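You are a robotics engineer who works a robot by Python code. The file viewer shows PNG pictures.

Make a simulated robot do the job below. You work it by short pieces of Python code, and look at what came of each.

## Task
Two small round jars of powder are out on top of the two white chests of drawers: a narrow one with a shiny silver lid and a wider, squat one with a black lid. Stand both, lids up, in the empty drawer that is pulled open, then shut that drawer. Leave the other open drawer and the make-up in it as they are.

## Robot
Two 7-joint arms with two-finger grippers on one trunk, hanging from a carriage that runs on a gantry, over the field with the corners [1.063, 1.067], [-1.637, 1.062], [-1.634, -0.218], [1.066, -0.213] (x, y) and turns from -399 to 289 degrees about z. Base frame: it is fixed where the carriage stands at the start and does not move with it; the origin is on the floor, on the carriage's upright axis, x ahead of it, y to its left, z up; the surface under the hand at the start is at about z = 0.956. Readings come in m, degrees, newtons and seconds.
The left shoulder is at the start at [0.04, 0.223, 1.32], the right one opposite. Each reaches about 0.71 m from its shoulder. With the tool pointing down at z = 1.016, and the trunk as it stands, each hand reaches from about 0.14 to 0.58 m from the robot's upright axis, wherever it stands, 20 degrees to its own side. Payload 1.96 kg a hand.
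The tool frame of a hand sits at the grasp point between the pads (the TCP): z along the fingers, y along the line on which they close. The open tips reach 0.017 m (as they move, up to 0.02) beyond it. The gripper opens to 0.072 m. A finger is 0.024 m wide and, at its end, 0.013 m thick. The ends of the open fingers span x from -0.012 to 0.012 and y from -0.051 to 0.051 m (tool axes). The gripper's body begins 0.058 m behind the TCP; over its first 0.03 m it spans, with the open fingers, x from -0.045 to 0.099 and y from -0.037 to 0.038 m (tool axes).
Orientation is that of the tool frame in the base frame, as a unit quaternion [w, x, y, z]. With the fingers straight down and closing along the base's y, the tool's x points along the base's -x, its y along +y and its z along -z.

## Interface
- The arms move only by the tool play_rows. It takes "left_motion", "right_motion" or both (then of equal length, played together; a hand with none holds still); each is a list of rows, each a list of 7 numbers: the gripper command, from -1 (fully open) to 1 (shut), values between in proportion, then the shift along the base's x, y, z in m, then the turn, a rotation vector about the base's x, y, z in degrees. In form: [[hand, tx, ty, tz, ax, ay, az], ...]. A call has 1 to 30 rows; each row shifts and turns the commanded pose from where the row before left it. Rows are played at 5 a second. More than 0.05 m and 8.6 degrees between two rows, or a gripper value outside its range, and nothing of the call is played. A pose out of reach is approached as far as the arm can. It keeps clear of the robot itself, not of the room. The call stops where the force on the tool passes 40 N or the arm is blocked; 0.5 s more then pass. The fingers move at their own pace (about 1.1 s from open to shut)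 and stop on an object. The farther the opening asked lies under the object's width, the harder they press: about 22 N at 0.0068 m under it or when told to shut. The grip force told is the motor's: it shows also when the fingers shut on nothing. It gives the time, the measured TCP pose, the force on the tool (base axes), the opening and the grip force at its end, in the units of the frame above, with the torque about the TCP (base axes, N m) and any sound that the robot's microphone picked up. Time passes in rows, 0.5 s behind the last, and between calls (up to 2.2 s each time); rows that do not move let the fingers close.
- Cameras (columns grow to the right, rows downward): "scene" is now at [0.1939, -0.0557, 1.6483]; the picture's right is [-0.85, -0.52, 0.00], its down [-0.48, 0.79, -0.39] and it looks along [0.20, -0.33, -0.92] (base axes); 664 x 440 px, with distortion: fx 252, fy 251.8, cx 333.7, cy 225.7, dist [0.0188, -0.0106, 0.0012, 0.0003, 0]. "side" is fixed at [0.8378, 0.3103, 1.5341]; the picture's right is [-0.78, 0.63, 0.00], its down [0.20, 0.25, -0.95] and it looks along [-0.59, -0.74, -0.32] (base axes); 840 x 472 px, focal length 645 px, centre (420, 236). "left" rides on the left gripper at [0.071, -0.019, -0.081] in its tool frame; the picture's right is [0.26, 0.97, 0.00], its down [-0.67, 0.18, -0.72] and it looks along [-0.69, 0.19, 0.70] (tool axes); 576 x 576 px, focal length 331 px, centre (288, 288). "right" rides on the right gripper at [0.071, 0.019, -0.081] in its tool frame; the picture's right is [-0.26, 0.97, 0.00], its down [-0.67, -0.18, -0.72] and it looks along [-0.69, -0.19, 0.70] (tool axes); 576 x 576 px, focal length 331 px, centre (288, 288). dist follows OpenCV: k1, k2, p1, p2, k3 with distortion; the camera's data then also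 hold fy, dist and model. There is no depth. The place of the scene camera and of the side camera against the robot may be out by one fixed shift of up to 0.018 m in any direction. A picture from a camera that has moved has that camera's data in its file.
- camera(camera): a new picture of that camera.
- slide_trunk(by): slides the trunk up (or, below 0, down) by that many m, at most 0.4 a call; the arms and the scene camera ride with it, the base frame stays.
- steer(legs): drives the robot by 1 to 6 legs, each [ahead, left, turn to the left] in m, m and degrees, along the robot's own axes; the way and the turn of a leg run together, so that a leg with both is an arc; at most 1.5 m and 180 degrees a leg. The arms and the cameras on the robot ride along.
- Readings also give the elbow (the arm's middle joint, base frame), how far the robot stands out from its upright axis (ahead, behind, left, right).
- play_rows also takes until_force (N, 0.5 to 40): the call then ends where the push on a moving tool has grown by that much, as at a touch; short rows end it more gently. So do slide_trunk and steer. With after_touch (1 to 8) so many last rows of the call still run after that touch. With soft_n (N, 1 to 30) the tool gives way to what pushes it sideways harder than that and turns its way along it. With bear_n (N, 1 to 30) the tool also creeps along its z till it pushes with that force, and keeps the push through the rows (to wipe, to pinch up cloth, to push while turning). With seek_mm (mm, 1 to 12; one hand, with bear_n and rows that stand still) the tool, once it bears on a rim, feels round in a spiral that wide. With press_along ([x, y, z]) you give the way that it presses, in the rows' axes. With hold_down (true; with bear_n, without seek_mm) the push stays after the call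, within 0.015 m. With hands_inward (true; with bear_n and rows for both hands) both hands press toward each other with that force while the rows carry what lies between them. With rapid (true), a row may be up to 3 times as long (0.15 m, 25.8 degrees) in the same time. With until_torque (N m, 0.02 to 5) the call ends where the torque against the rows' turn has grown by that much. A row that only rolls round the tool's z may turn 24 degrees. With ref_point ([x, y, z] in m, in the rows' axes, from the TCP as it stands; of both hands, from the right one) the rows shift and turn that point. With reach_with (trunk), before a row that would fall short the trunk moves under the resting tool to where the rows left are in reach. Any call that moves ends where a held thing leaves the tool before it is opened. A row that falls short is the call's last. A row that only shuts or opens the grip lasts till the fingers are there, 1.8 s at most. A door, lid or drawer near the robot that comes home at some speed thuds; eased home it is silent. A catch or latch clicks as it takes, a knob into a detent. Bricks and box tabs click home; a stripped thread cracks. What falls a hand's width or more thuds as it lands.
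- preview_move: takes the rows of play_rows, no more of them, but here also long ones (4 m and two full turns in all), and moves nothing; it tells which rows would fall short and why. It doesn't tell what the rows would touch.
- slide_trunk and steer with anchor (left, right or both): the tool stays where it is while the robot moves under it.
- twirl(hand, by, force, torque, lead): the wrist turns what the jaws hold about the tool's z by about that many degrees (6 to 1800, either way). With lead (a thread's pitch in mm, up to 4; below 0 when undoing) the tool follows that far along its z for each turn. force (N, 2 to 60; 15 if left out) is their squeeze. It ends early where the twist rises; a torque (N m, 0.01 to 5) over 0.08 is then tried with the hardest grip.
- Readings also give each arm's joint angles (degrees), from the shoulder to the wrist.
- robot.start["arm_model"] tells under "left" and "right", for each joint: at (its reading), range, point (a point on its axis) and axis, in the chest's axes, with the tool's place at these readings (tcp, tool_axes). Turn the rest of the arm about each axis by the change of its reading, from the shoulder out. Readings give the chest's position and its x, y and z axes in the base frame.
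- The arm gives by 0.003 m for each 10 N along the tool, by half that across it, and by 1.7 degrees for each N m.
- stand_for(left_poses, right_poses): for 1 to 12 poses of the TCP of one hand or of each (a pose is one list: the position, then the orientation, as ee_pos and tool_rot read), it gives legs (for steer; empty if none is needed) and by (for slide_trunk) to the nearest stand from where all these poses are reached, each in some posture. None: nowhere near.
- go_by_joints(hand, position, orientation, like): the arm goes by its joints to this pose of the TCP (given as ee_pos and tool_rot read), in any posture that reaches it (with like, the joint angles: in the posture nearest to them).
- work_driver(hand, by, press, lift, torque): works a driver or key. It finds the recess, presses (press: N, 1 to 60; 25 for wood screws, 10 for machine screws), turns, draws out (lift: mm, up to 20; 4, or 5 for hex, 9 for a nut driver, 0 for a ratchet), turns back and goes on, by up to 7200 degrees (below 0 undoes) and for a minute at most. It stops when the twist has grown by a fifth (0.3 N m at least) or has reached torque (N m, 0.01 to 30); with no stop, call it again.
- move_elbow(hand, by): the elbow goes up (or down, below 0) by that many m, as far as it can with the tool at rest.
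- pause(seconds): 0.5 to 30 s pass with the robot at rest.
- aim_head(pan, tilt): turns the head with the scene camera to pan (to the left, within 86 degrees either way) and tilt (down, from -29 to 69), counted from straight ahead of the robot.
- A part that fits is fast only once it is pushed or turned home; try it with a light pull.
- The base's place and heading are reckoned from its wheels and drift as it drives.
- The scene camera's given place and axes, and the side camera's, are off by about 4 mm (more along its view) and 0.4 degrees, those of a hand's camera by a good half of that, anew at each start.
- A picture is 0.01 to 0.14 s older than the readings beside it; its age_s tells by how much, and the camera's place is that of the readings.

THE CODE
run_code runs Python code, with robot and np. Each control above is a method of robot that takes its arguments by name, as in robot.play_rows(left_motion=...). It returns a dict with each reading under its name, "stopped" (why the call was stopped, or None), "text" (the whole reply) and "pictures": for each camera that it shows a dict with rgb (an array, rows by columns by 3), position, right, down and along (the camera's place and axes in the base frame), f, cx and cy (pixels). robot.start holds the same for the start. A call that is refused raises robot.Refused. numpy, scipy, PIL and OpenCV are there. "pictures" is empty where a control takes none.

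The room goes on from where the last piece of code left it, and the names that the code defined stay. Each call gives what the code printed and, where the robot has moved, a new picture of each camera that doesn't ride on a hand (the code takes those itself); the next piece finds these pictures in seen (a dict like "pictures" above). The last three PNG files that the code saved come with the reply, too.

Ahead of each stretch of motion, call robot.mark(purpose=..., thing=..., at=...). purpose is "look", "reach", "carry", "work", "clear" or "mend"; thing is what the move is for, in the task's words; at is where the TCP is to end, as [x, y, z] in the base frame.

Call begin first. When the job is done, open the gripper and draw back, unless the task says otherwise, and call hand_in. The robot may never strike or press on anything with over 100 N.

Request:
begin()

```text
The code runs in /workdir/runs/start0.
clock: 0.0
left_ee_pos: [0.2515, -0.0432, 1.3645]
left_tool_rot: [0.0, 0.001, 1.0, 0.0]
left_ft_force: [-0.1, -0.1, -0.2]
left_moment: [-0.02, 0.01, -0.01]
left_gripper_width: 0.0721
left_grip_force: 0.1
left_joint angles: [162.6, -5.8, 72.6, 88.1, 59.4, -72.7, 13.8]
left_elbow: [0.1236, 0.1684, 1.5626]
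right_ee_pos: [0.2252, -0.2911, 1.0006]
right_tool_rot: [0.0, 0.001, 1.0, 0.0]
right_ft_force: [-0.1, -0.3, -0.4]
right_moment: [0.02, 0.02, 0.0]
right_gripper_width: 0.0722
right_grip_force: 0.2
right_joint angles: [125.3, 11.3, -15.3, 137.4, -6.2, 12.6, -19.3]
right_elbow: [0.2652, -0.279, 1.4454]
trunk travel left (down, up): [-0.723, 0.117]
robot x, y, heading: [0.0016, -0.0001, -0.1]
stands out: [0.328, 0.094, 0.278, 0.343]
chest position: [0.0002, 0.0002, 1.3194]
chest axes: [[1.0, 0.0, 0.0], [0.0, 1.0, 0.0], [0.0, 0.0, 1.0]]
head pan, tilt: [-58.7, 67.4]
at 0 s; pictures: scene, side
```

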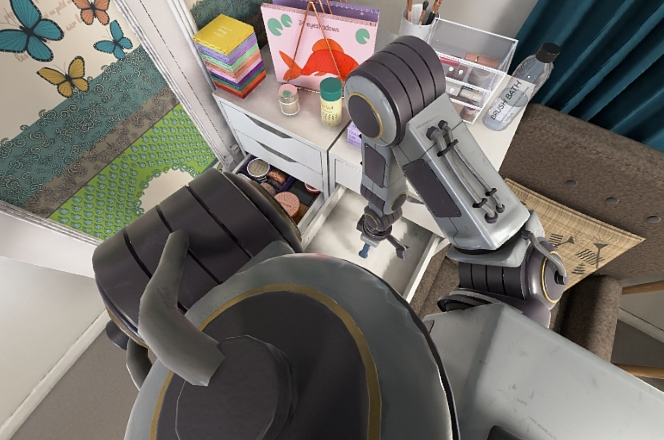

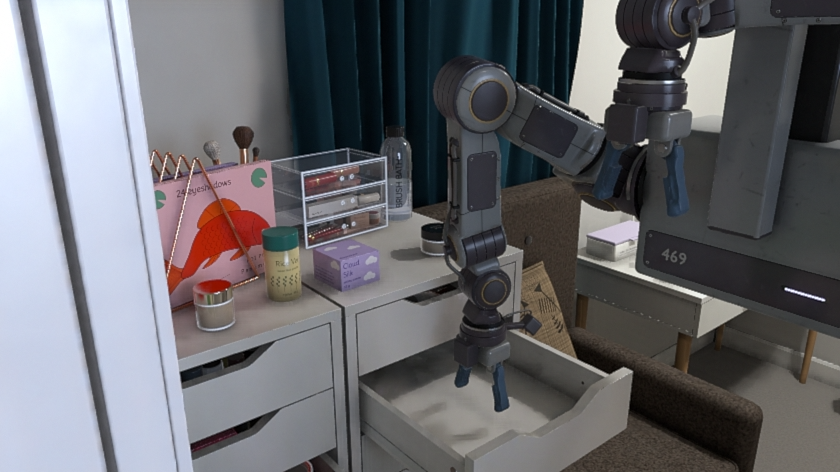

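```python
from PIL import Image
import cv2, json
print(robot.start.keys())
print(robot.start['text'])
P={}
for c in ['scene','side','left','right']:
    r=robot.camera(camera=c)
    p=r['pictures'][c]; P[c]=p
    print(c,{k:v for k,v in p.items() if k!='rgb'})
def save(p,name,s=2,box=None):
    im=Image.fromarray(p['rgb'] if isinstance(p,dict) else p)
    if box: im=im.crop(box)
    im=im.resize((int(im.width*s),int(im.height*s)),Image.LANCZOS); im.save(name)
save(P['scene'],'scene.png');save(P['side'],'side.png');save(P['right'],'right.png',1.5)
print(robot.start['arm_model'])
```

```text
dict_keys(['stopped', 'text', 'clock', 'left_ee_pos', 'left_tool_rot', 'left_ft_force', 'left_moment', 'left_gripper_width', 'left_grip_force', 'left_joint angles', 'left_elbow', 'right_ee_pos', 'right_tool_rot', 'right_ft_force', 'right_moment', 'right_gripper_width', 'right_grip_force', 'right_joint angles', 'right_elbow', 'trunk travel left (down, up)', 'robot x, y, heading', 'stands out', 'chest position', 'chest axes', 'head pan, tilt', 'pictures', 'arm_model'])
clock: 0.0
left_ee_pos: [0.2515, -0.0432, 1.3645]
left_tool_rot: [0.0, 0.001, 1.0, 0.0]
left_ft_force: [-0.1, -0.1, -0.2]
left_moment: [-0.02, 0.01, -0.01]
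left_gripper_width: 0.0721
left_grip_force: 0.1
left_joint angles: [162.6, -5.8, 72.6, 88.1, 59.4, -72.7, 13.8]
left_elbow: [0.1236, 0.1684, 1.5626]
right_ee_pos: [0.2252, -0.2911, 1.0006]
right_tool_rot: [0.0, 0.001, 1.0, 0.0]
right_ft_force: [-0.1, -0.3, -0.4]
right_moment: [0.02, 0.02, 0.0]
right_gripper_width: 0.0722
right_grip_force: 0.2
right_joint angles: [125.3, 11.3, -15.3, 137.4, -6.2, 12.6, -19.3]
right_elbow: [0.2652, -0.279, 1.4454]
trunk travel left (down, up): [-0.723, 0.117]
robot x, y, heading: [0.0016, -0.0001, -0.1]
stands out: [0.328, 0.094, 0.278, 0.343]
chest position: [0.0002, 0.0002, 1.3194]
chest axes: [[1.0, 0.0, 0.0], [0.0, 1.0, 0.0], [0.0, 0.0, 1.0]]
head pan, tilt: [-58.7, 67.4]
scene {'position': array([ 0.1939, -0.0557,  1.6483]), 'right': array([-0.8545, -0.5194,  0.    ]), 'down': array([-0.4794,  0.7886, -0.385 ]), 'along': array([ 0.2   , -0.329 , -0.9229]), 'f': 252.0, 'cx': 333.7, 'cy': 225.7, 'fy': 251.8, 'dist': array([ 0.0188, -0.0106,  0.0012,  0.0003,  0.    ]), 'model': 'radial', 'age_s': 0.077}
side {'position': array([0.8378, 0.3103, 1.5341]), 'right': array([-0.7798,  0.626 ,  0.    ]), 'down': array([ 0.2004,  0.2497, -0.9474]), 'along': array([-0.5931, -0.7387, -0.3202]), 'f': 645.0, 'cx': 420.0, 'cy': 236.0, 'age_s': 0.101}
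left {'position': array([ 0.1794, -0.0629,  1.4452]), 'right': array([-2.623e-01,  9.650e-01, -2.000e-04]), 'down': array([0.6748, 0.1836, 0.7149]), 'along': array([ 0.6898,  0.1874, -0.6992]), 'f': 331.1, 'cx': 288.0, 'cy': 288.0, 'age_s': 0.107}
right {'position': array([ 0.1545, -0.2721,  1.0815]), 'right': array([2.630e-01, 9.648e-01, 9.000e-04]), 'down': array([ 0.6749, -0.1846,  0.7145]), 'along': array([ 0.6895, -0.1874, -0.6996]), 'f': 331.1, 'cx': 288.0, 'cy': 288.0, 'age_s': 0.097}
{'left': {'at': [162.64, -5.83, 72.55, 88.14, 59.4, -72.73, 13.78], 'range': [[-66.0, 170.0], [-23.0, 147.0], [-147.0, 147.0], [2.0, 144.0], [-84.0, 84.0], [-115.0, 115.0], [-172.0, 172.0]], 'point': [[0.04, 0.1579, 0.0], [0.04, 0.2227, 0.0], [0.0632, 0.2147, 0.0743], [0.1245, 0.1699, 0.2424], [0.1869, -0.0263, 0.2381], [0.2513, -0.0421, 0.2175], [0.2513, -0.0421, 0.1625]], 'axis': [[0.0, -1.0, 0.0], [-0.9544, 0.0, 0.2985], [-0.2969, 0.1016, -0.9495], [0.9196, 0.2983, -0.2556], [0.2884, -0.0708, 0.9549], [-0.2384, -0.9712, 0.0001], [0.0002, 0.0, 1.0]], 'slides': [False, False, False, False, False, False, False], 'tcp': [0.2513, -0.0421, 0.0445], 'tool_axes': [[-1.0, 0.0002, 0.0002], [0.0002, 1.0, 0.0], [-0.0002, 0.0, -1.0]]}, 'right': {'at': [125.34, 11.33, -15.28, 137.43, -6.21, 12.58, -19.34], 'range': [[-66.0, 170.0], [-23.0, 147.0], [-147.0, 147.0], [2.0, 144.0], [-84.0, 84.0], [-115.0, 115.0], [-172.0, 172.0]], 'point': [[0.04, -0.1579, 0.0], [0.04, -0.2227, 0.0], [0.1025, -0.238, 0.0444], [0.2627, -0.281, 0.1251], [0.2393, -0.2962, -0.0789], [0.2251, -0.2912, -0.1466], [0.2251, -0.2911, -0.2016]], 'axis': [[0.0, -1.0, 0.0], [0.5784, 0.0, -0.8157], [0.7998, -0.1965, 0.5671], [0.307, 0.9458, -0.1054], [-0.9209, 0.3232, 0.2179], [-0.3312, -0.9436, -0.0002], [-0.0001, 0.0002, -1.0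]], 'slides': [False, False, False, False, False, False, False], 'tcp': [0.2251, -0.2911, -0.3196], 'tool_axes': [[-1.0, 0.0, 0.0001], [0.0, 1.0, 0.0002], [-0.0001, 0.0002, -1.0]]}}
at 0 s; pictures: scene.png, side.png, right.png
```

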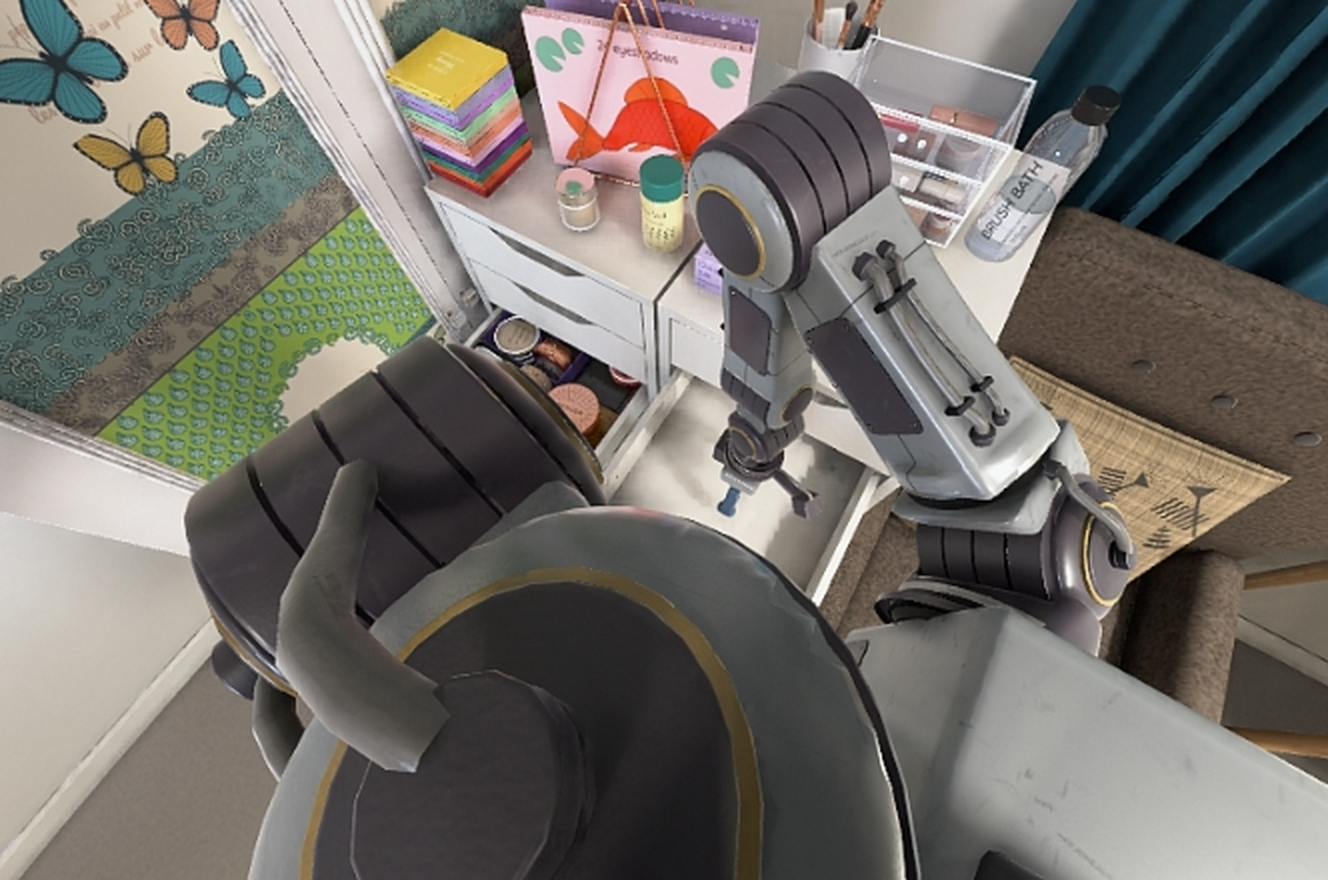

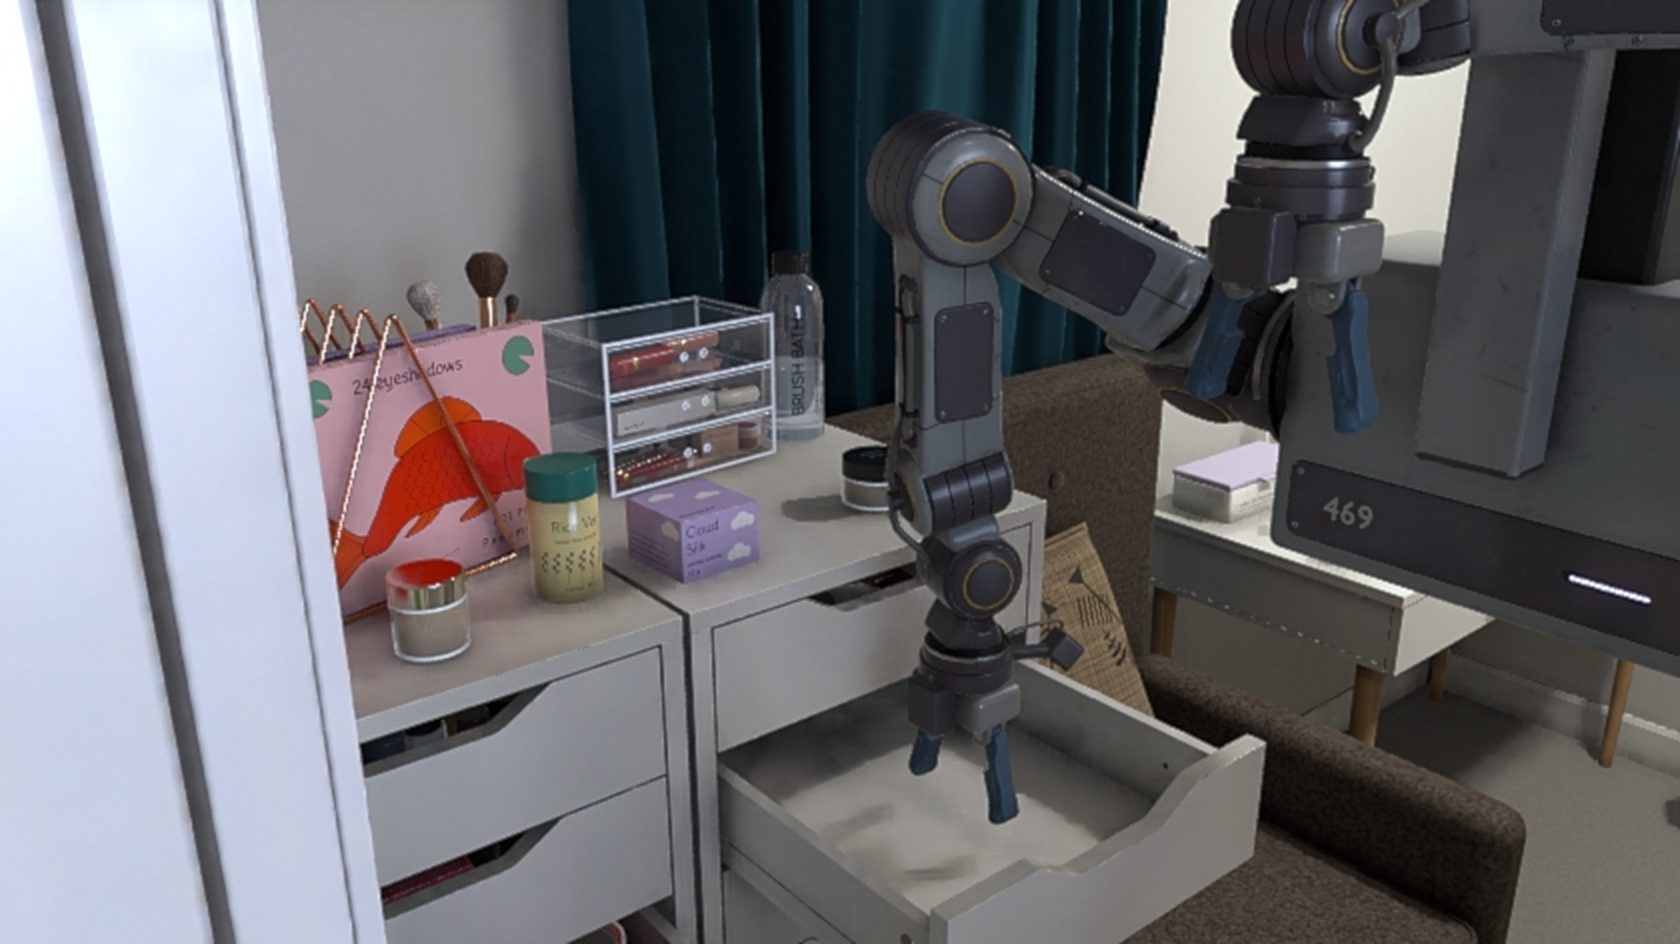

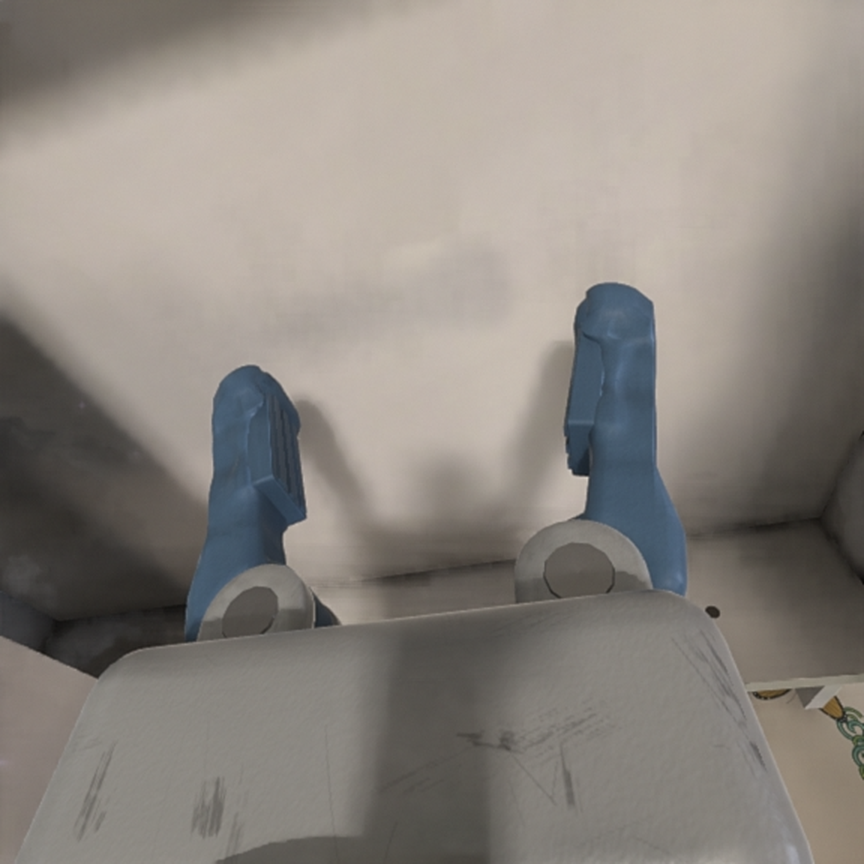

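```python
def ray(p,u,v):
    if 'dist' in p:
        K=np.array([[p['f'],0,p['cx']],[0,p.get('fy',p['f']),p['cy']],[0,0,1]])
        x,y=cv2.undistortPoints(np.array([[[u,v]]],float),K,np.array(p['dist'],float))[0,0]
    else:
        x=(u-p['cx'])/p['f'];y=(v-p['cy'])/p['f']
    d=np.array(p['along'])+x*np.array(p['right'])+y*np.array(p['down'])
    return np.array(p['position'],float),d/np.linalg.norm(d)
def onz(p,u,v,z):
    o,d=ray(p,u,v); return o+d*(z-o[2])/d[2]
def tri(*obs):
    A=np.zeros((3,3));b=np.zeros(3);R=[]
    for p,u,v in obs:
        o,d=ray(p,u,v);M=np.eye(3)-np.outer(d,d);A+=M;b+=M@o;R.append((o,M))
    X=np.linalg.solve(A,b)
    return X.round(4),[round(float(np.linalg.norm(M@(X-o))),4) for o,M in R]
def proj(p,X):
    X=np.atleast_2d(X)-np.array(p['position'])
    c=np.stack([X@p['right'],X@p['down'],X@p['along']],1)
    if 'dist' in p:
        K=np.array([[p['f'],0,p['cx']],[0,p.get('fy',p['f']),p['cy']],[0,0,1]])
        return cv2.projectPoints(c,np.zeros(3),np.zeros(3),K,np.array(p['dist'],float))[0][:,0]
    return np.stack([p['cx']+p['f']*c[:,0]/c[:,2],p['cy']+p['f']*c[:,1]/c[:,2]],1)
from PIL import ImageDraw
def zoom(p,name,box,s,step=10,pts=None,lines=None):
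    im=Image.fromarray(p['rgb']).crop(box); im=im.resize((int(im.width*s),int(im.height*s)),Image.BICUBIC)
    d=ImageDraw.Draw(im)
    for u in range((box[0]//step+1)*step,box[2],step):
        x=(u+.5-box[0])*s; d.line([(x,0),(x,8)],fill='red'); d.text((x-8,9),str(u),fill='red')
    for v in range((box[1]//step+1)*step,box[3],step):
        y=(v+.5-box[1])*s; d.line([(0,y),(8,y)],fill='red'); d.text((10,y-5),str(v),fill='red')
    f=lambda q:((q[0]+.5-box[0])*s,(q[1]+.5-box[1])*s)
    if pts is not None:
        for q in proj(p,np.array(pts)):
            x,y=f(q); d.ellipse([x-2,y-2,x+2,y+2],outline='lime')
    if lines is not None:
        for L in lines:
            d.line([f(q) for q in proj(p,np.array(L))],fill='lime')
    im.save(name)
save(P['left'],'left.png',1.5)
zoom(P['scene'],'a.png',(200,50,480,320),4.5,20)
zoom(P['side'],'b.png',(160,190,660,472),3.2,20)
```

```text
at 0 s; pictures: left.png, a.png, b.png
```

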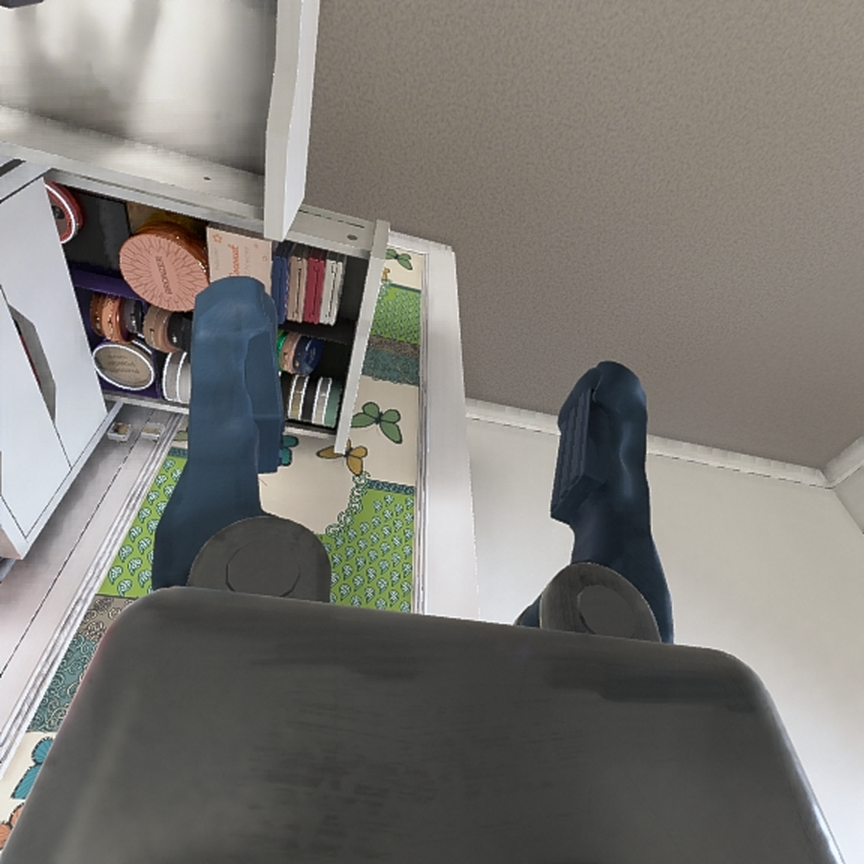

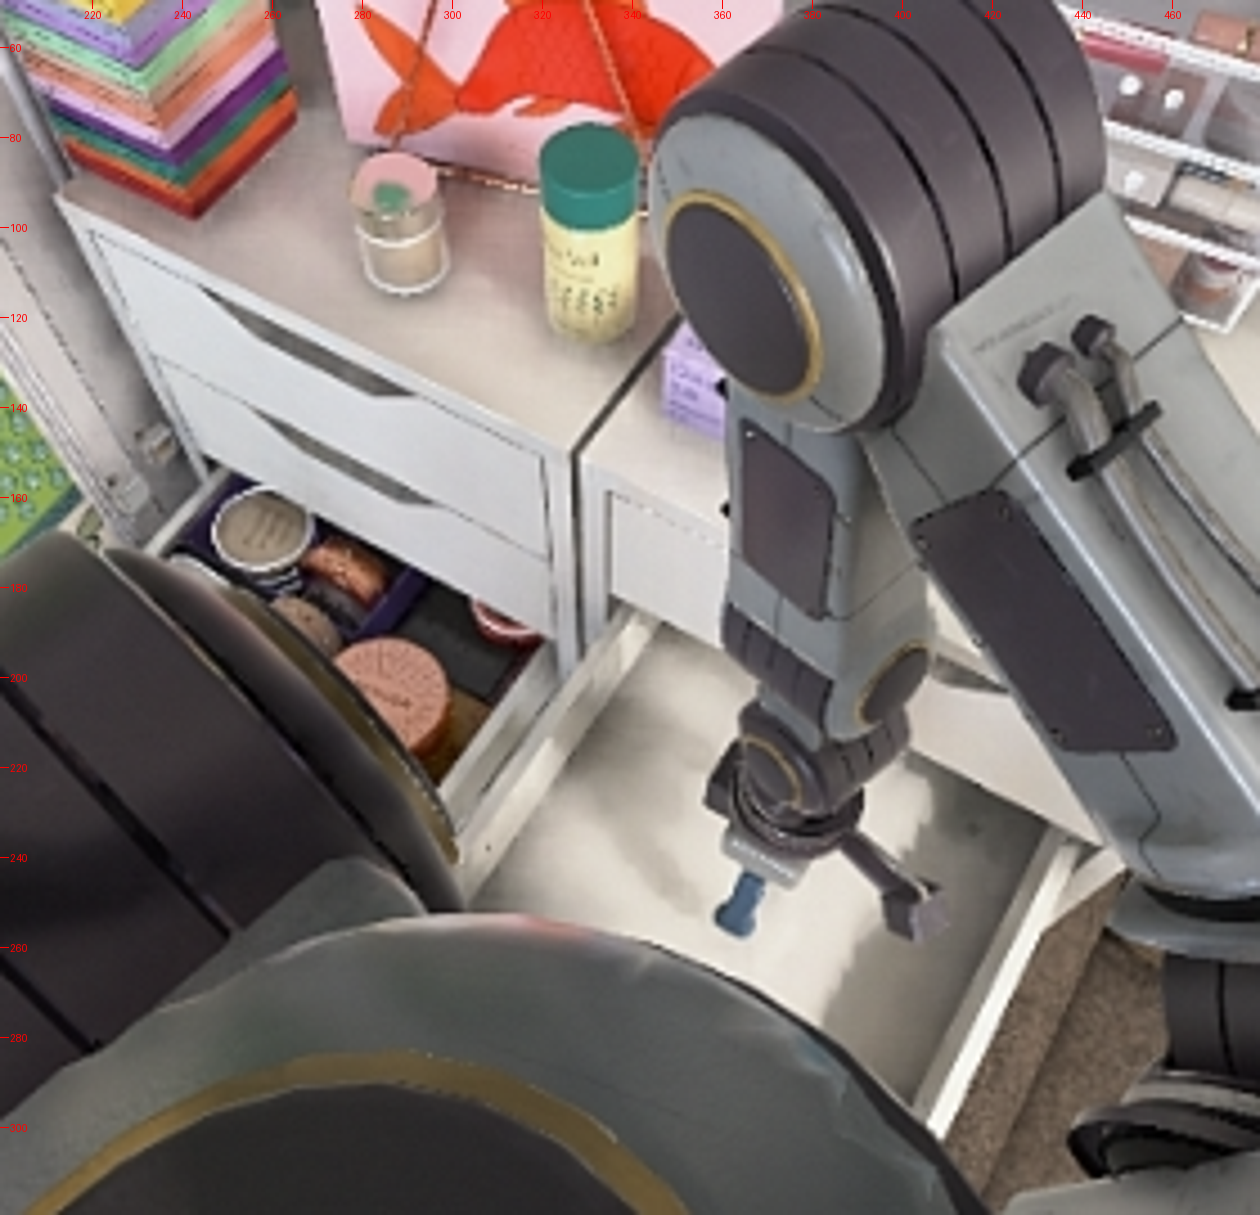

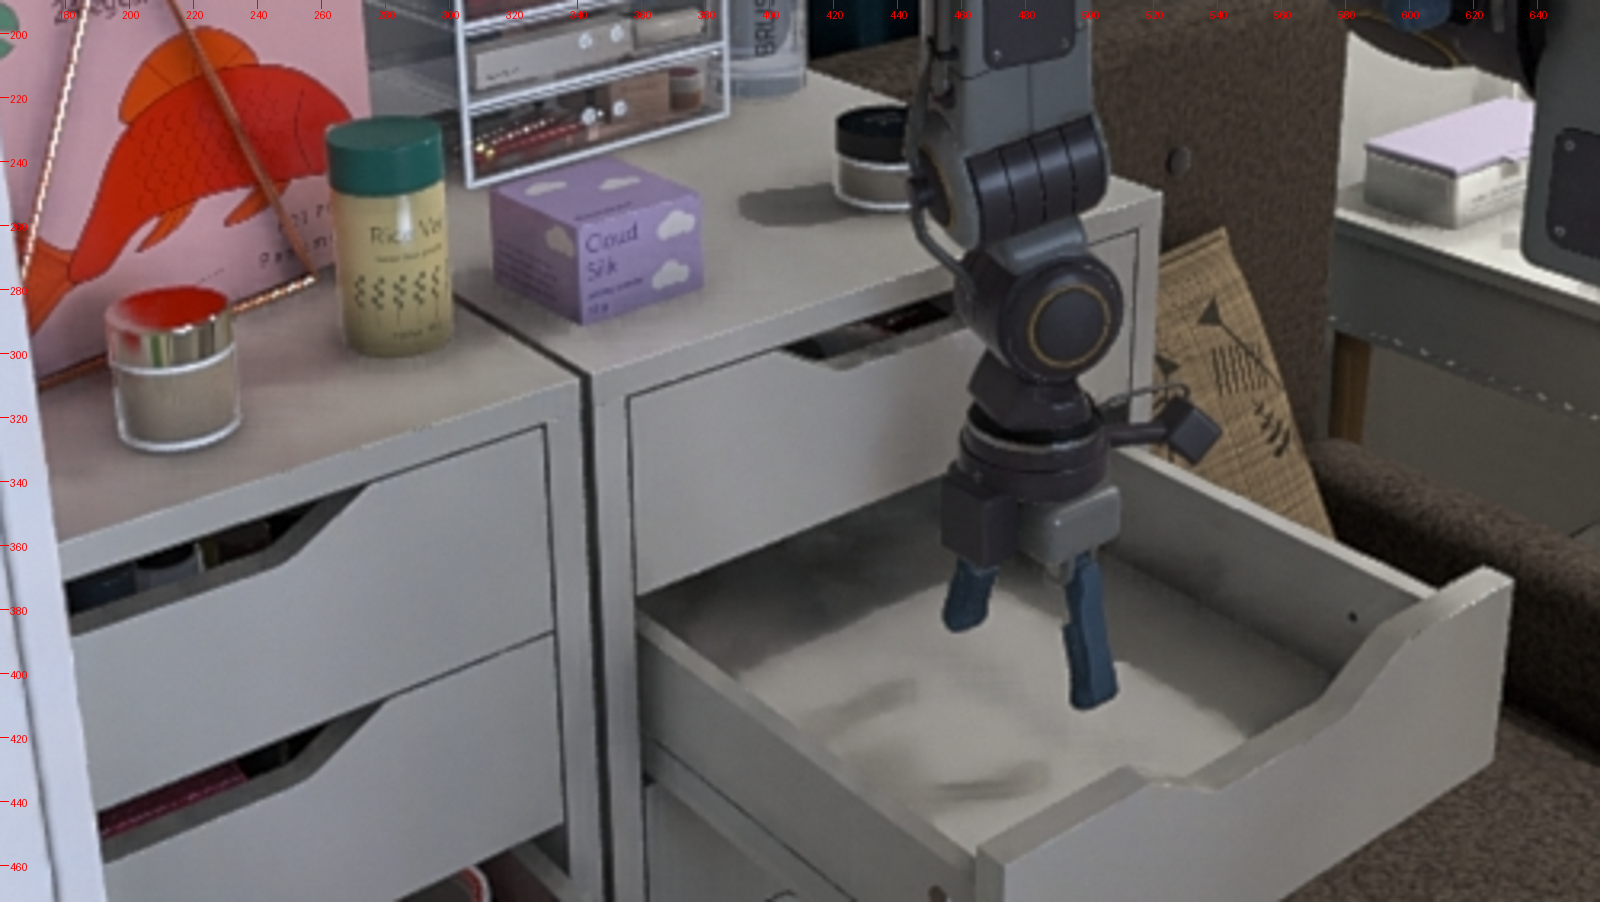

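```python
S=P['scene'];D=P['side'];L=P['left'];Rr=P['right']
sc=lambda x,y:(S,x/4.5+200,y/4.5+50)
sd=lambda x,y:(D,x/3.2+160,y/3.2+190)
lf=lambda x,y:(L,x/1.5,y/1.5)
rt=lambda x,y:(Rr,x/1.5,y/1.5)
for n,a in dict(A=(sc(574,452),sd(582,376)),B=(sc(609,491),sd(628,397)),C=(sc(543,458),sd(546,425)),C2=(sc(549,560),sd(553,632)),silver=(sc(393,183),sd(168,309)),green=(sc(589,156),sd(384,135)),notchR=(sc(415,396),sd(369,486)),tip=(sc(735,925),sd(1094,703)),
  botdrawer1=(sc(612,598),sd(638,597)),sideR=(sc(1055,832),sd(1120,452))).items():
    print(n,tri(*a))
print('front top corner +x', tri(lf(283,240),sd(1003,868)), tri(lf(265,237),sd(977,850)))
print('screw',tri(lf(207,178),sc(489,847),rt(712,611)), tri(lf(207,178),rt(712,611)))
print('A left',tri(lf(22,558),sc(574,452)),tri(lf(22,558),sd(582,376)))
print('proj tips',proj(D,[[.2252,-.2911+.044,.9836],[.2252,-.2911-.044,.9836]]), sd(1094,703)[1:],sd(965,626)[1:])
print('proj tips',proj(S,[[.2252,-.2911+.044,.9836]]), sc(735,925)[1:])
for q in [(50,622),(820,518),(400,575)]: print(q,onz(*rt(*q),0.956))
```

```text
A (array([ 0.4146, -0.3903,  1.1566]), [0.0012, 0.0012])
B (array([ 0.392 , -0.3894,  1.1401]), [0.001, 0.001])
C (array([ 0.4344, -0.3891,  1.14  ]), [0.0014, 0.0014])
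C2 (array([ 0.436 , -0.3897,  1.0391]), [0.0017, 0.0017])
silver (array([ 0.5676, -0.4551,  1.2084]), [0.0023, 0.0023])
green (array([ 0.4573, -0.4776,  1.2538]), [0.0028, 0.0028])
notchR (array([ 0.5187, -0.3871,  1.1403]), [0.002, 0.002])
tip (array([ 0.2233, -0.2601,  0.98  ]), [0.0003, 0.0003])
botdrawer1 (array([ 0.3891, -0.3893,  1.0378]), [0.0005, 0.0005])
sideR (array([ 0.0842, -0.3887,  1.0185]), [0.0082, 0.0082])
front top corner +x (array([ 0.3924, -0.1385,  1.0412]), [0.0044, 0.0044]) (array([ 0.3932, -0.1525,  1.0414]), [0.0038, 0.0038])
screw (array([ 0.376 , -0.2146,  0.9918]), [0.0053, 0.0069, 0.0019]) (array([ 0.3785, -0.211 ,  0.9894]), [0.0011, 0.0011])
A left (array([ 0.3044, -0.171 ,  1.4023]), [0.0447, 0.0447]) (array([ 0.519 , -0.231 ,  1.2641]), [0.02, 0.02])
proj tips [[507.30566062 412.00099181]
 [466.76184625 386.79927338]] (501.875, 409.6875) (461.5625, 385.625)
proj tips [[360.5504487  258.92197867]] (363.33333333333337, 255.55555555555554)
(50, 622) [ 0.37360783 -0.56607432  0.956     ]
(820, 518) [ 0.3752762  -0.15550333  0.956     ]
(400, 575) [ 0.37475912 -0.34901491  0.956     ]
at 0 s; pictures: none, as the robot has not moved
```

```python
from scipy.optimize import least_squares
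feats=[(lf(207,178),sc(489,847),rt(712,611)),(lf(283,240),sd(1003,868)),(lf(265,237),sd(977,850)),(lf(163,268),sc(389,692)),(lf(124,367),sc(262,528)),
(sc(574,452),sd(582,376)),(sc(609,491),sd(628,397)),(sc(543,458),sd(546,425)),(sc(549,560),sd(553,632)),(sc(393,183),sd(168,309)),(sc(589,156),sd(384,135)),(sc(415,396),sd(369,486)),(lf(22,558),sc(57,198))]
known=[(sd(1094,703),[.2252,-.2911+.044,.986]),(sd(965,624),[.2252,-.2911-.044,.986]),(sc(735,925),[.2252,-.2911+.044,.986]),((D,1355/2,425/2),[.2515,-.0432+.044,1.35]),((D,1206/2,393/2),[.2515,-.0432-.044,1.35])]
def sh(p,s): q=dict(p); q['position']=np.array(p['position'])+s; return q
def res(x):
    cam=lambda p: sh(p,x[:3]) if p is S else sh(p,x[3:6]) if p is D else p
    r=[]
    for i,f in enumerate(feats):
        for p,u,v in f: r+=list(proj(cam(p),x[6+3*i:9+3*i])[0]-[u,v])
    for (p,u,v),X in known: r+=list(proj(cam(p),X)[0]-[u,v])
    r+=list((x[:3]-x[3:6])/0.008)
    return r
x0=np.r_[np.zeros(6),np.concatenate([tri(*f)[0] for f in feats])]
o=least_squares(res,x0); print(o.x[:6].round(4)); print(o.x[6:].reshape(-1,3).round(4)); print(np.round(o.fun,1))
shS=o.x[:3];shD=o.x[3:6]
S2=sh(S,shS);D2=sh(D,shD)
zt=o.x[6+15+2]
print('top corner -x',onz(D2,*sd(1162,193)[1:],zt))
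print('black base',onz(D2,*sd(885,195)[1:],zt),onz(D2,*sd(835,193)[1:],zt),onz(D2,*sd(885,212)[1:],zt))
for q in [(583,323),(703,288),(493,281)]: print('box',onz(D2,*sd(*q)[1:],zt))
for q in [(468,188),(730,117)]: print('acrylic',onz(D2,*sd(*q)[1:],zt))
print('bottle',onz(D2,*sd(760,85)[1:],zt))
for q in [(313,280),(45,385)]: print('rack',onz(D2,*sd(*q)[1:],zt))
for q in [(1512,580),(1485,567),(1003,868),(977,850)]: print('front',onz(D2,*sd(*q)[1:],1.042))
zoom(D,'b.png',(400,205,470,270),12,5)
zoom(D,'a.png',(180,270,250,340),12,5)
```

```text
[ 0.0031  0.0109 -0.0074 -0.0042  0.008  -0.0002]
[[ 0.3789 -0.2114  0.9895]
 [ 0.3895 -0.1347  1.0419]
 [ 0.3902 -0.1486  1.0422]
 [ 0.5278 -0.2898  0.9101]
 [ 0.6905 -0.3541  0.915 ]
 [ 0.4142 -0.3742  1.1596]
 [ 0.3921 -0.3732  1.1434]
 [ 0.4337 -0.3731  1.143 ]
 [ 0.4352 -0.3736  1.0431]
 [ 0.5653 -0.4385  1.2098]
 [ 0.4564 -0.4601  1.2549]
 [ 0.5168 -0.3713  1.1427]
 [ 0.7629 -0.3679  1.1647]]
[-1.2  0.5 -0.  -0.8  0.6 -0.6 -0.2  0.1  0.2  0.1  0.3 -0.1 -0.2 -0.1
 -0.2 -0.1 -0.5  0.3 -0.1 -0.1 -0.2  0.2 -0.  -0.2  0.1  0.1 -0.  -0.3
  0.1  0.1 -0.  -0.1  0.   0.   0.   0.2 -0.1 -0.1  0.   0.2 -0.1 -0.1
  0.1  0.5 -0.2 -0.3  0.   0.2 -0.1 -0.1 -0.2 -0.1 -0.3  0.2 -0.4 -0.6
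 -0.1 -0.9  0.5 -0.4  0.2  1.6  0.4 -0.5  0.9  0.4 -0.9]
top corner -x [ 0.05106525 -0.3762321   1.15955514]
black base [ 0.16788117 -0.46602396  1.15955514] [ 0.18660113 -0.48503624  1.15955514] [ 0.18449213 -0.44633496  1.15955514]
box [ 0.38359866 -0.42214712  1.15955514]
box [ 0.31740334 -0.42177321  1.15955514]
box [ 0.39021841 -0.49131324  1.15955514]
acrylic [ 0.33482877 -0.61408449  1.15955514]
acrylic [ 0.15237811 -0.6266679   1.15955514]
bottle [ 0.09953186 -0.66754918  1.15955514]
rack [ 0.45637937 -0.54602427  1.15955514]
rack [ 0.59589676 -0.50879593  1.15955514]
front [ 0.06763203 -0.13686312  1.042     ]
front [ 0.06729289 -0.15152062  1.042     ]
front [ 0.38958906 -0.13475897  1.042     ]
front [ 0.39006116 -0.14828323  1.042     ]
at 0 s; pictures: b.png, a.png
```

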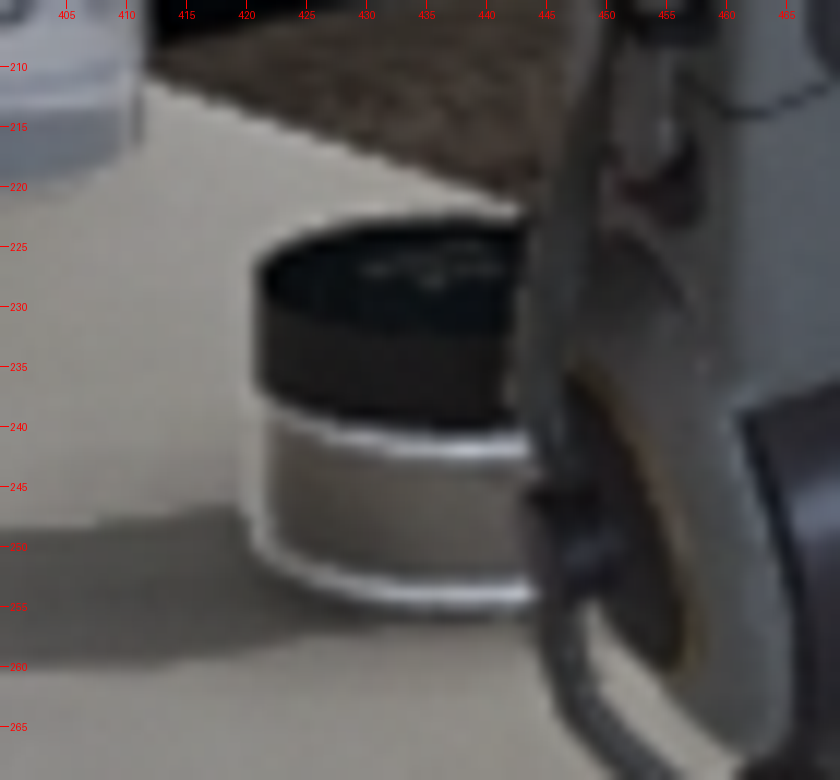

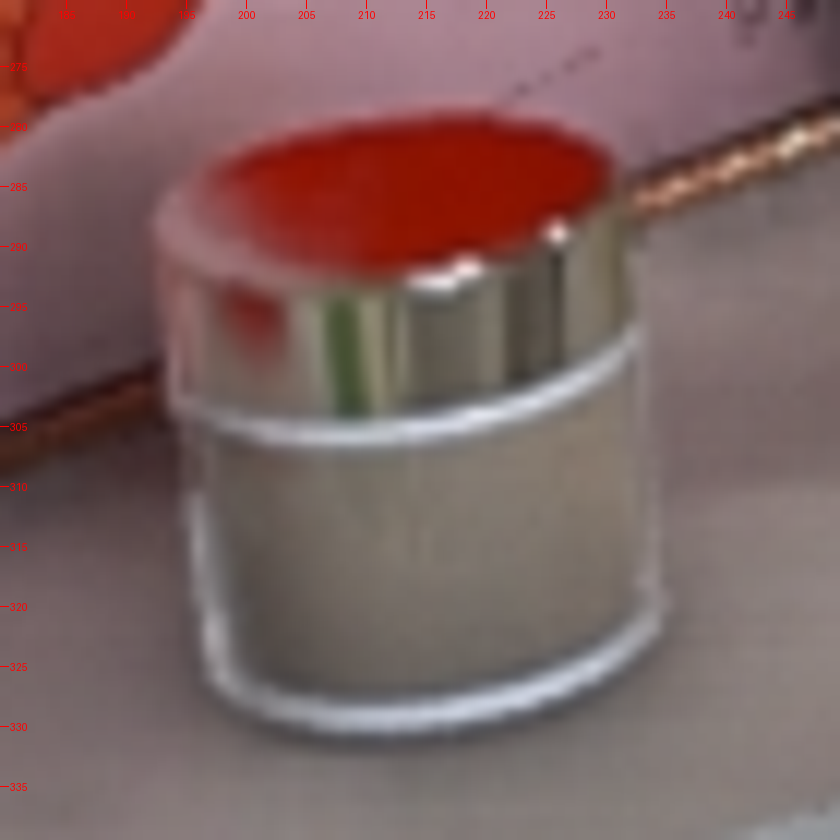

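```python
from scipy.spatial.transform import Rotation as Rot
def circ(c,r,z,n=48):
    t=np.linspace(0,2*np.pi,n); return np.stack([c[0]+r*np.cos(t),c[1]+r*np.sin(t),np.full(n,z)],1)
def fitcyl(obs,x0,zb):
    # obs: list of (cam,'top'/'bot',[(u,v)])
    def res(x):
        r=[]
        for p,k,pts in obs:
            for u,v in pts:
                z=zb+(x[3] if k=='top' else 0)
                C=proj(p,circ(x[:2],x[2],z,1500)); r.append(np.min(np.linalg.norm(C-[u,v],axis=1)))
        return r
    o=least_squares(res,x0,diff_step=1e-3,x_scale=0.01); return o.x.round(4),np.round(o.fun,1)
b=lambda L:[(400+x/12,205+y/12) for x,y in L]
a=lambda L:[(180+x/12,270+y/12) for x,y in L]
print(fitcyl([(D2,'top',b([(254,272),(300,238),(380,218),(460,213),(510,216),(330,320),(450,335)])),(D2,'bot',b([(250,545),(300,587),(380,608),(460,613),(530,608)]))],[.165,-.465,.029,.04],zt))
print(fitcyl([(D2,'top',a([(153,225),(220,155),(330,120),(450,107),(560,122),(618,168),(555,232),(440,275),(300,285)])),(D2,'bot',a([(205,675),(270,722),(380,736),(500,720),(600,680),(665,615)]))],[.565,-.44,.024,.05],zt))
AM=robot.start['arm_model']
def fk(hand,q):
    m=AM[hand]; Rm=np.eye(3); t=np.zeros(3); pts=[]
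    for i in range(7):
        p=np.array(m['point'][i]);ax=np.array(m['axis'][i]);ax=ax/np.linalg.norm(ax)
        pts.append(Rm@p+t)
        Ri=Rot.from_rotvec(ax*np.radians(q[i]-m['at'][i])).as_matrix()
        t=Rm@(p-Ri@p)+t; Rm=Rm@Ri
    return Rm@np.array(m['tcp'])+t, Rm@np.array(m['tool_axes']).T, np.array(pts)
for e in [2,30,60,90,120,137,144]:
    q=list(AM['right']['at']);q[3]=e; _,_,pts=fk('right',q); print(e,np.linalg.norm(pts[5]-pts[1]).round(3))
print(fk('right',[0]*7))
# trunk bottom
for q in [(1273,545),(1680,665)]:
    o_,d_=ray(D2,q[0]/2,q[1]/2)
    for x in [0.08,0.1]: print(q,o_+d_*(x-o_[0])/d_[0])
# door
print(tri((L,455/1.5,250/1.5),(L,480/1.5,620/1.5)))
for q in [(455,250),(425,252)]: print(onz(*lf(*q),0.0))
for q in [(258,0),(385,940)]:
    o_,d_=ray(D2,q[0]/2,q[1]/2); print(d_, [ (o_+d_*(y-o_[1])/d_[1]).round(3) for y in (0.1,0,-0.1)])
print(robot.stand_for(right_poses=[[.165,-.465,1.185,0,0,1,0],[.565,-.44,1.19,0,0,1,0],[.22,-.28,.985,0,0,1,0]])['text'])
```

```text
(array([ 0.165 , -0.4674,  0.0276,  0.0404]), array([0.1, 0.3, 0.1, 0.1, 0.1, 0.1, 0. , 0.3, 0.1, 0. , 0. , 0. ]))
(array([ 0.5661, -0.4366,  0.0237,  0.0515]), array([0.1, 0. , 0. , 0.1, 0.1, 0.1, 0.3, 0.2, 0.1, 0.2, 0. , 0.1, 0.1,
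       0.1, 0.2]))
2 0.534
30 0.53
60 0.49
90 0.417
120 0.315
137 0.248
144 0.218
(array([ 0.04010812, -0.2226095 , -0.70689426]), array([[-1.00000000e+00, -6.23689338e-05, -5.62241290e-05],
       [-6.23498290e-05,  1.00000002e+00,  1.59372842e-05],
       [ 5.62231341e-05,  1.59407908e-05, -1.00000002e+00]]), array([[ 0.04      , -0.1579    ,  0.        ],
       [ 0.04      , -0.2227    ,  0.        ],
       [ 0.04006688, -0.22264015, -0.07817731],
       [ 0.01225494, -0.22262909, -0.26052869],
       [ 0.04007101, -0.22268006, -0.46454061],
       [ 0.04013034, -0.22267446, -0.53389425],
       [ 0.04010296, -0.22258778, -0.58889426]]))
(1273, 545) [ 0.08       -0.14134621  1.19991393]
(1273, 545) [ 0.1        -0.12914838  1.20877723]
(1680, 665) [0.08       0.11159044 1.20880941]
(1680, 665) [0.1        0.11707583 1.21743665]
(array([ 0.1794, -0.0629,  1.4452]), [0.0, 0.0])
[0.82648353 0.18489838 0.        ]
[0.85642818 0.09885346 0.        ]
[-0.27205266 -0.96201059  0.02286844] [array([0.772, 0.1  , 1.539]), array([0.744, 0.   , 1.541]), array([ 0.715, -0.1  ,  1.544])]
[-0.21892603 -0.77532564 -0.59240319] [array([0.772, 0.1  , 1.367]), array([0.744, 0.   , 1.291]), array([ 0.716, -0.1  ,  1.214])]
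legs: [[0.15, 0.0, 0.0]]
by: 0.1
at 0 s; pictures: scene, side
```

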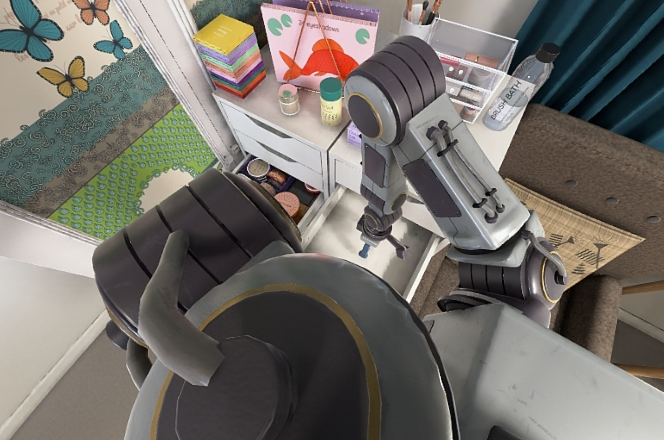

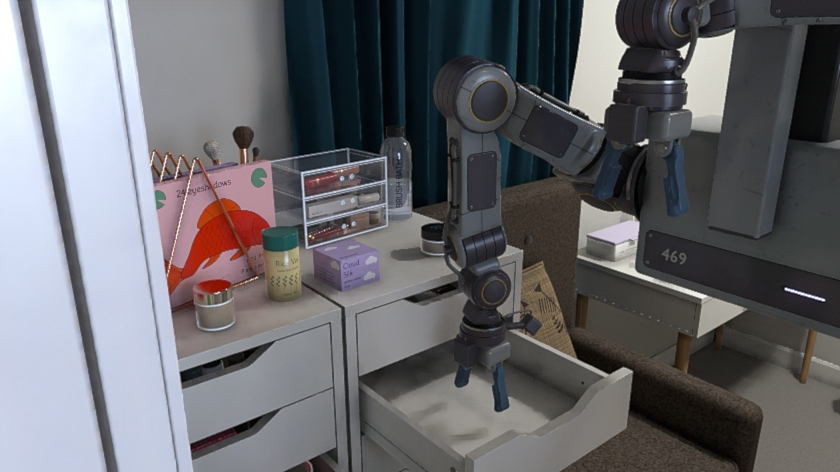

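```python
print('cushion',tri((S2,1010/2,355/2),(D2,1085/2,525/2)),tri((S2,1290/2,480/2),(D2,1085/2,525/2)))
B=np.array([0.26,0.02]);dz=0.1
def torob(p): return np.array([-(p[1]-B[1]),p[0]-B[0],p[2]-dz])
r0=np.array(robot.start['right_ee_pos']);l0=np.array(robot.start['left_ee_pos'])
RW=[r0,np.array([.31,-.21,1.28-dz])]+[torob(p) for p in [(.165,-.467,1.26),(.165,-.467,1.184),(.165,-.467,1.22),(.16,-.28,1.22),(.15,-.28,.98),(.15,-.28,1.09),(.2,-.1,1.09),(.229,-.1,.99),(.229,-.36,.99)]]
LW=[l0,np.array([.31,.21,1.38-dz])]+[torob(p) for p in [(.566,-.437,1.27),(.566,-.437,1.187),(.566,-.437,1.22),(.45,-.28,1.22),(.305,-.28,.983),(.305,-.28,1.09),(.42,-.25,1.25),(.42,-.25,1.25),(.42,-.25,1.25)]]
rr=[[-1,*(RW[i+1]-RW[i]),0,0,0] for i in range(len(RW)-1)]
lr=[[-1,*(LW[i+1]-LW[i]),0,0,0] for i in range(len(LW)-1)]
rr[7][5]=-15; rr[8][5]=-25
tl=lambda R:[[float(x) for x in r] for r in R]
for n in [1,3,6,9,10]:
    print(n,robot.preview_move(left_motion=tl(lr[:n]),right_motion=tl(rr[:n]))['text'])
```

```text
cushion (array([ 0.0325, -0.4141,  1.1721]), [0.067, 0.067]) (array([-0.5152, -0.7999,  0.8729]), [0.0029, 0.0029])
1 every row is in reach
3 every row is in reach
6 every row is in reach
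9 right hand would fall short: row 8, 9 (row 8: the arm would meet the robot's body; short by 0.045 m and 4.0 degrees; another posture of the arm reaches the last pose; with reach_with the robot looks for a place from which the rows are in reach)
10 right hand would fall short: row 8, 9, 10 (row 8: the arm would meet the robot's body; short by 0.045 m and 4.0 degrees; another posture of the arm reaches the last pose; with reach_with the robot looks for a place from which the rows are in reach)
at 0 s; pictures: scene, side
```

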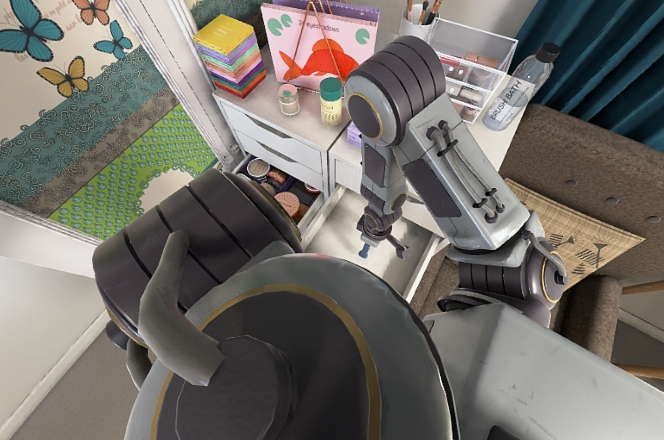

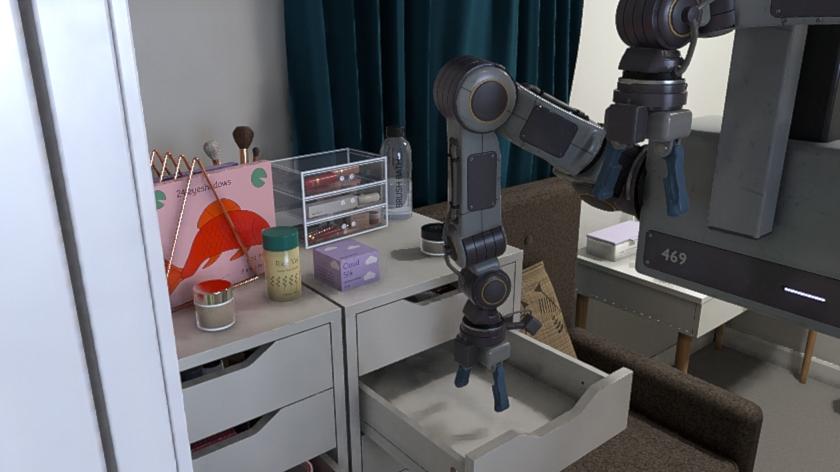

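```python
for B,dz,px in [((0.28,0.05),0.11,.229),((0.29,0.07),0.11,.229),((0.29,0.07),0.11,.20)]:
    B=np.array(B)
    RW=[r0,np.array([.31,-.21,1.28-dz])]+[torob(p) for p in [(.165,-.467,1.26),(.165,-.467,1.184),(.165,-.467,1.22),(.16,-.28,1.22),(.15,-.28,.98),(.15,-.28,1.08),(px,-.11,1.075),(px,-.10,.99),(px,-.37,.99)]]
    LW=[l0,np.array([.31,.21,1.38-dz])]+[torob(p) for p in [(.566,-.437,1.27),(.566,-.437,1.187),(.566,-.437,1.22),(.45,-.28,1.22),(.305,-.28,.983),(.305,-.28,1.09),(.45,-.25,1.2),(.45,-.25,1.2),(.45,-.25,1.2)]]
    rr=[[-1,*(RW[i+1]-RW[i]),0,0,0] for i in range(len(RW)-1)]
    lr=[[-1,*(LW[i+1]-LW[i]),0,0,0] for i in range(len(LW)-1)]
    for t in [(0,-15,-25),(-35,0,0)]:
        rr[7][5],rr[8][5],rr[9][5]=t
        print(B,px,t,robot.preview_move(left_motion=tl(lr),right_motion=tl(rr))['text'])
```

```text
[0.28 0.05] 0.229 (0, -15, -25) every row is in reach
[0.28 0.05] 0.229 (-35, 0, 0) right hand would fall short: row 8, 9, 10 (row 8: the arm would meet the robot's body; short by 0.055 m and 10.0 degrees; another posture of the arm reaches the last pose; with reach_with the robot looks for a place from which the rows are in reach)
[0.29 0.07] 0.229 (0, -15, -25) every row is in reach
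[0.29 0.07] 0.229 (-35, 0, 0) right hand would fall short: row 8, 9 (row 8: the arm would meet the robot's body; short by 0.041 m and 8.0 degrees; another posture of the arm reaches the last pose; with reach_with the robot looks for a place from which the rows are in reach)
[0.29 0.07] 0.2 (0, -15, -25) every row is in reach
[0.29 0.07] 0.2 (-35, 0, 0) right hand would fall short: row 8, 9 (row 8: joint 2 at its end (1 is at the shoulder); short by 0.038 m and 8.0 degrees; another posture of the arm reaches the last pose; with reach_with the robot looks for a place from which the rows are in reach)
at 0 s; pictures: scene, side
```

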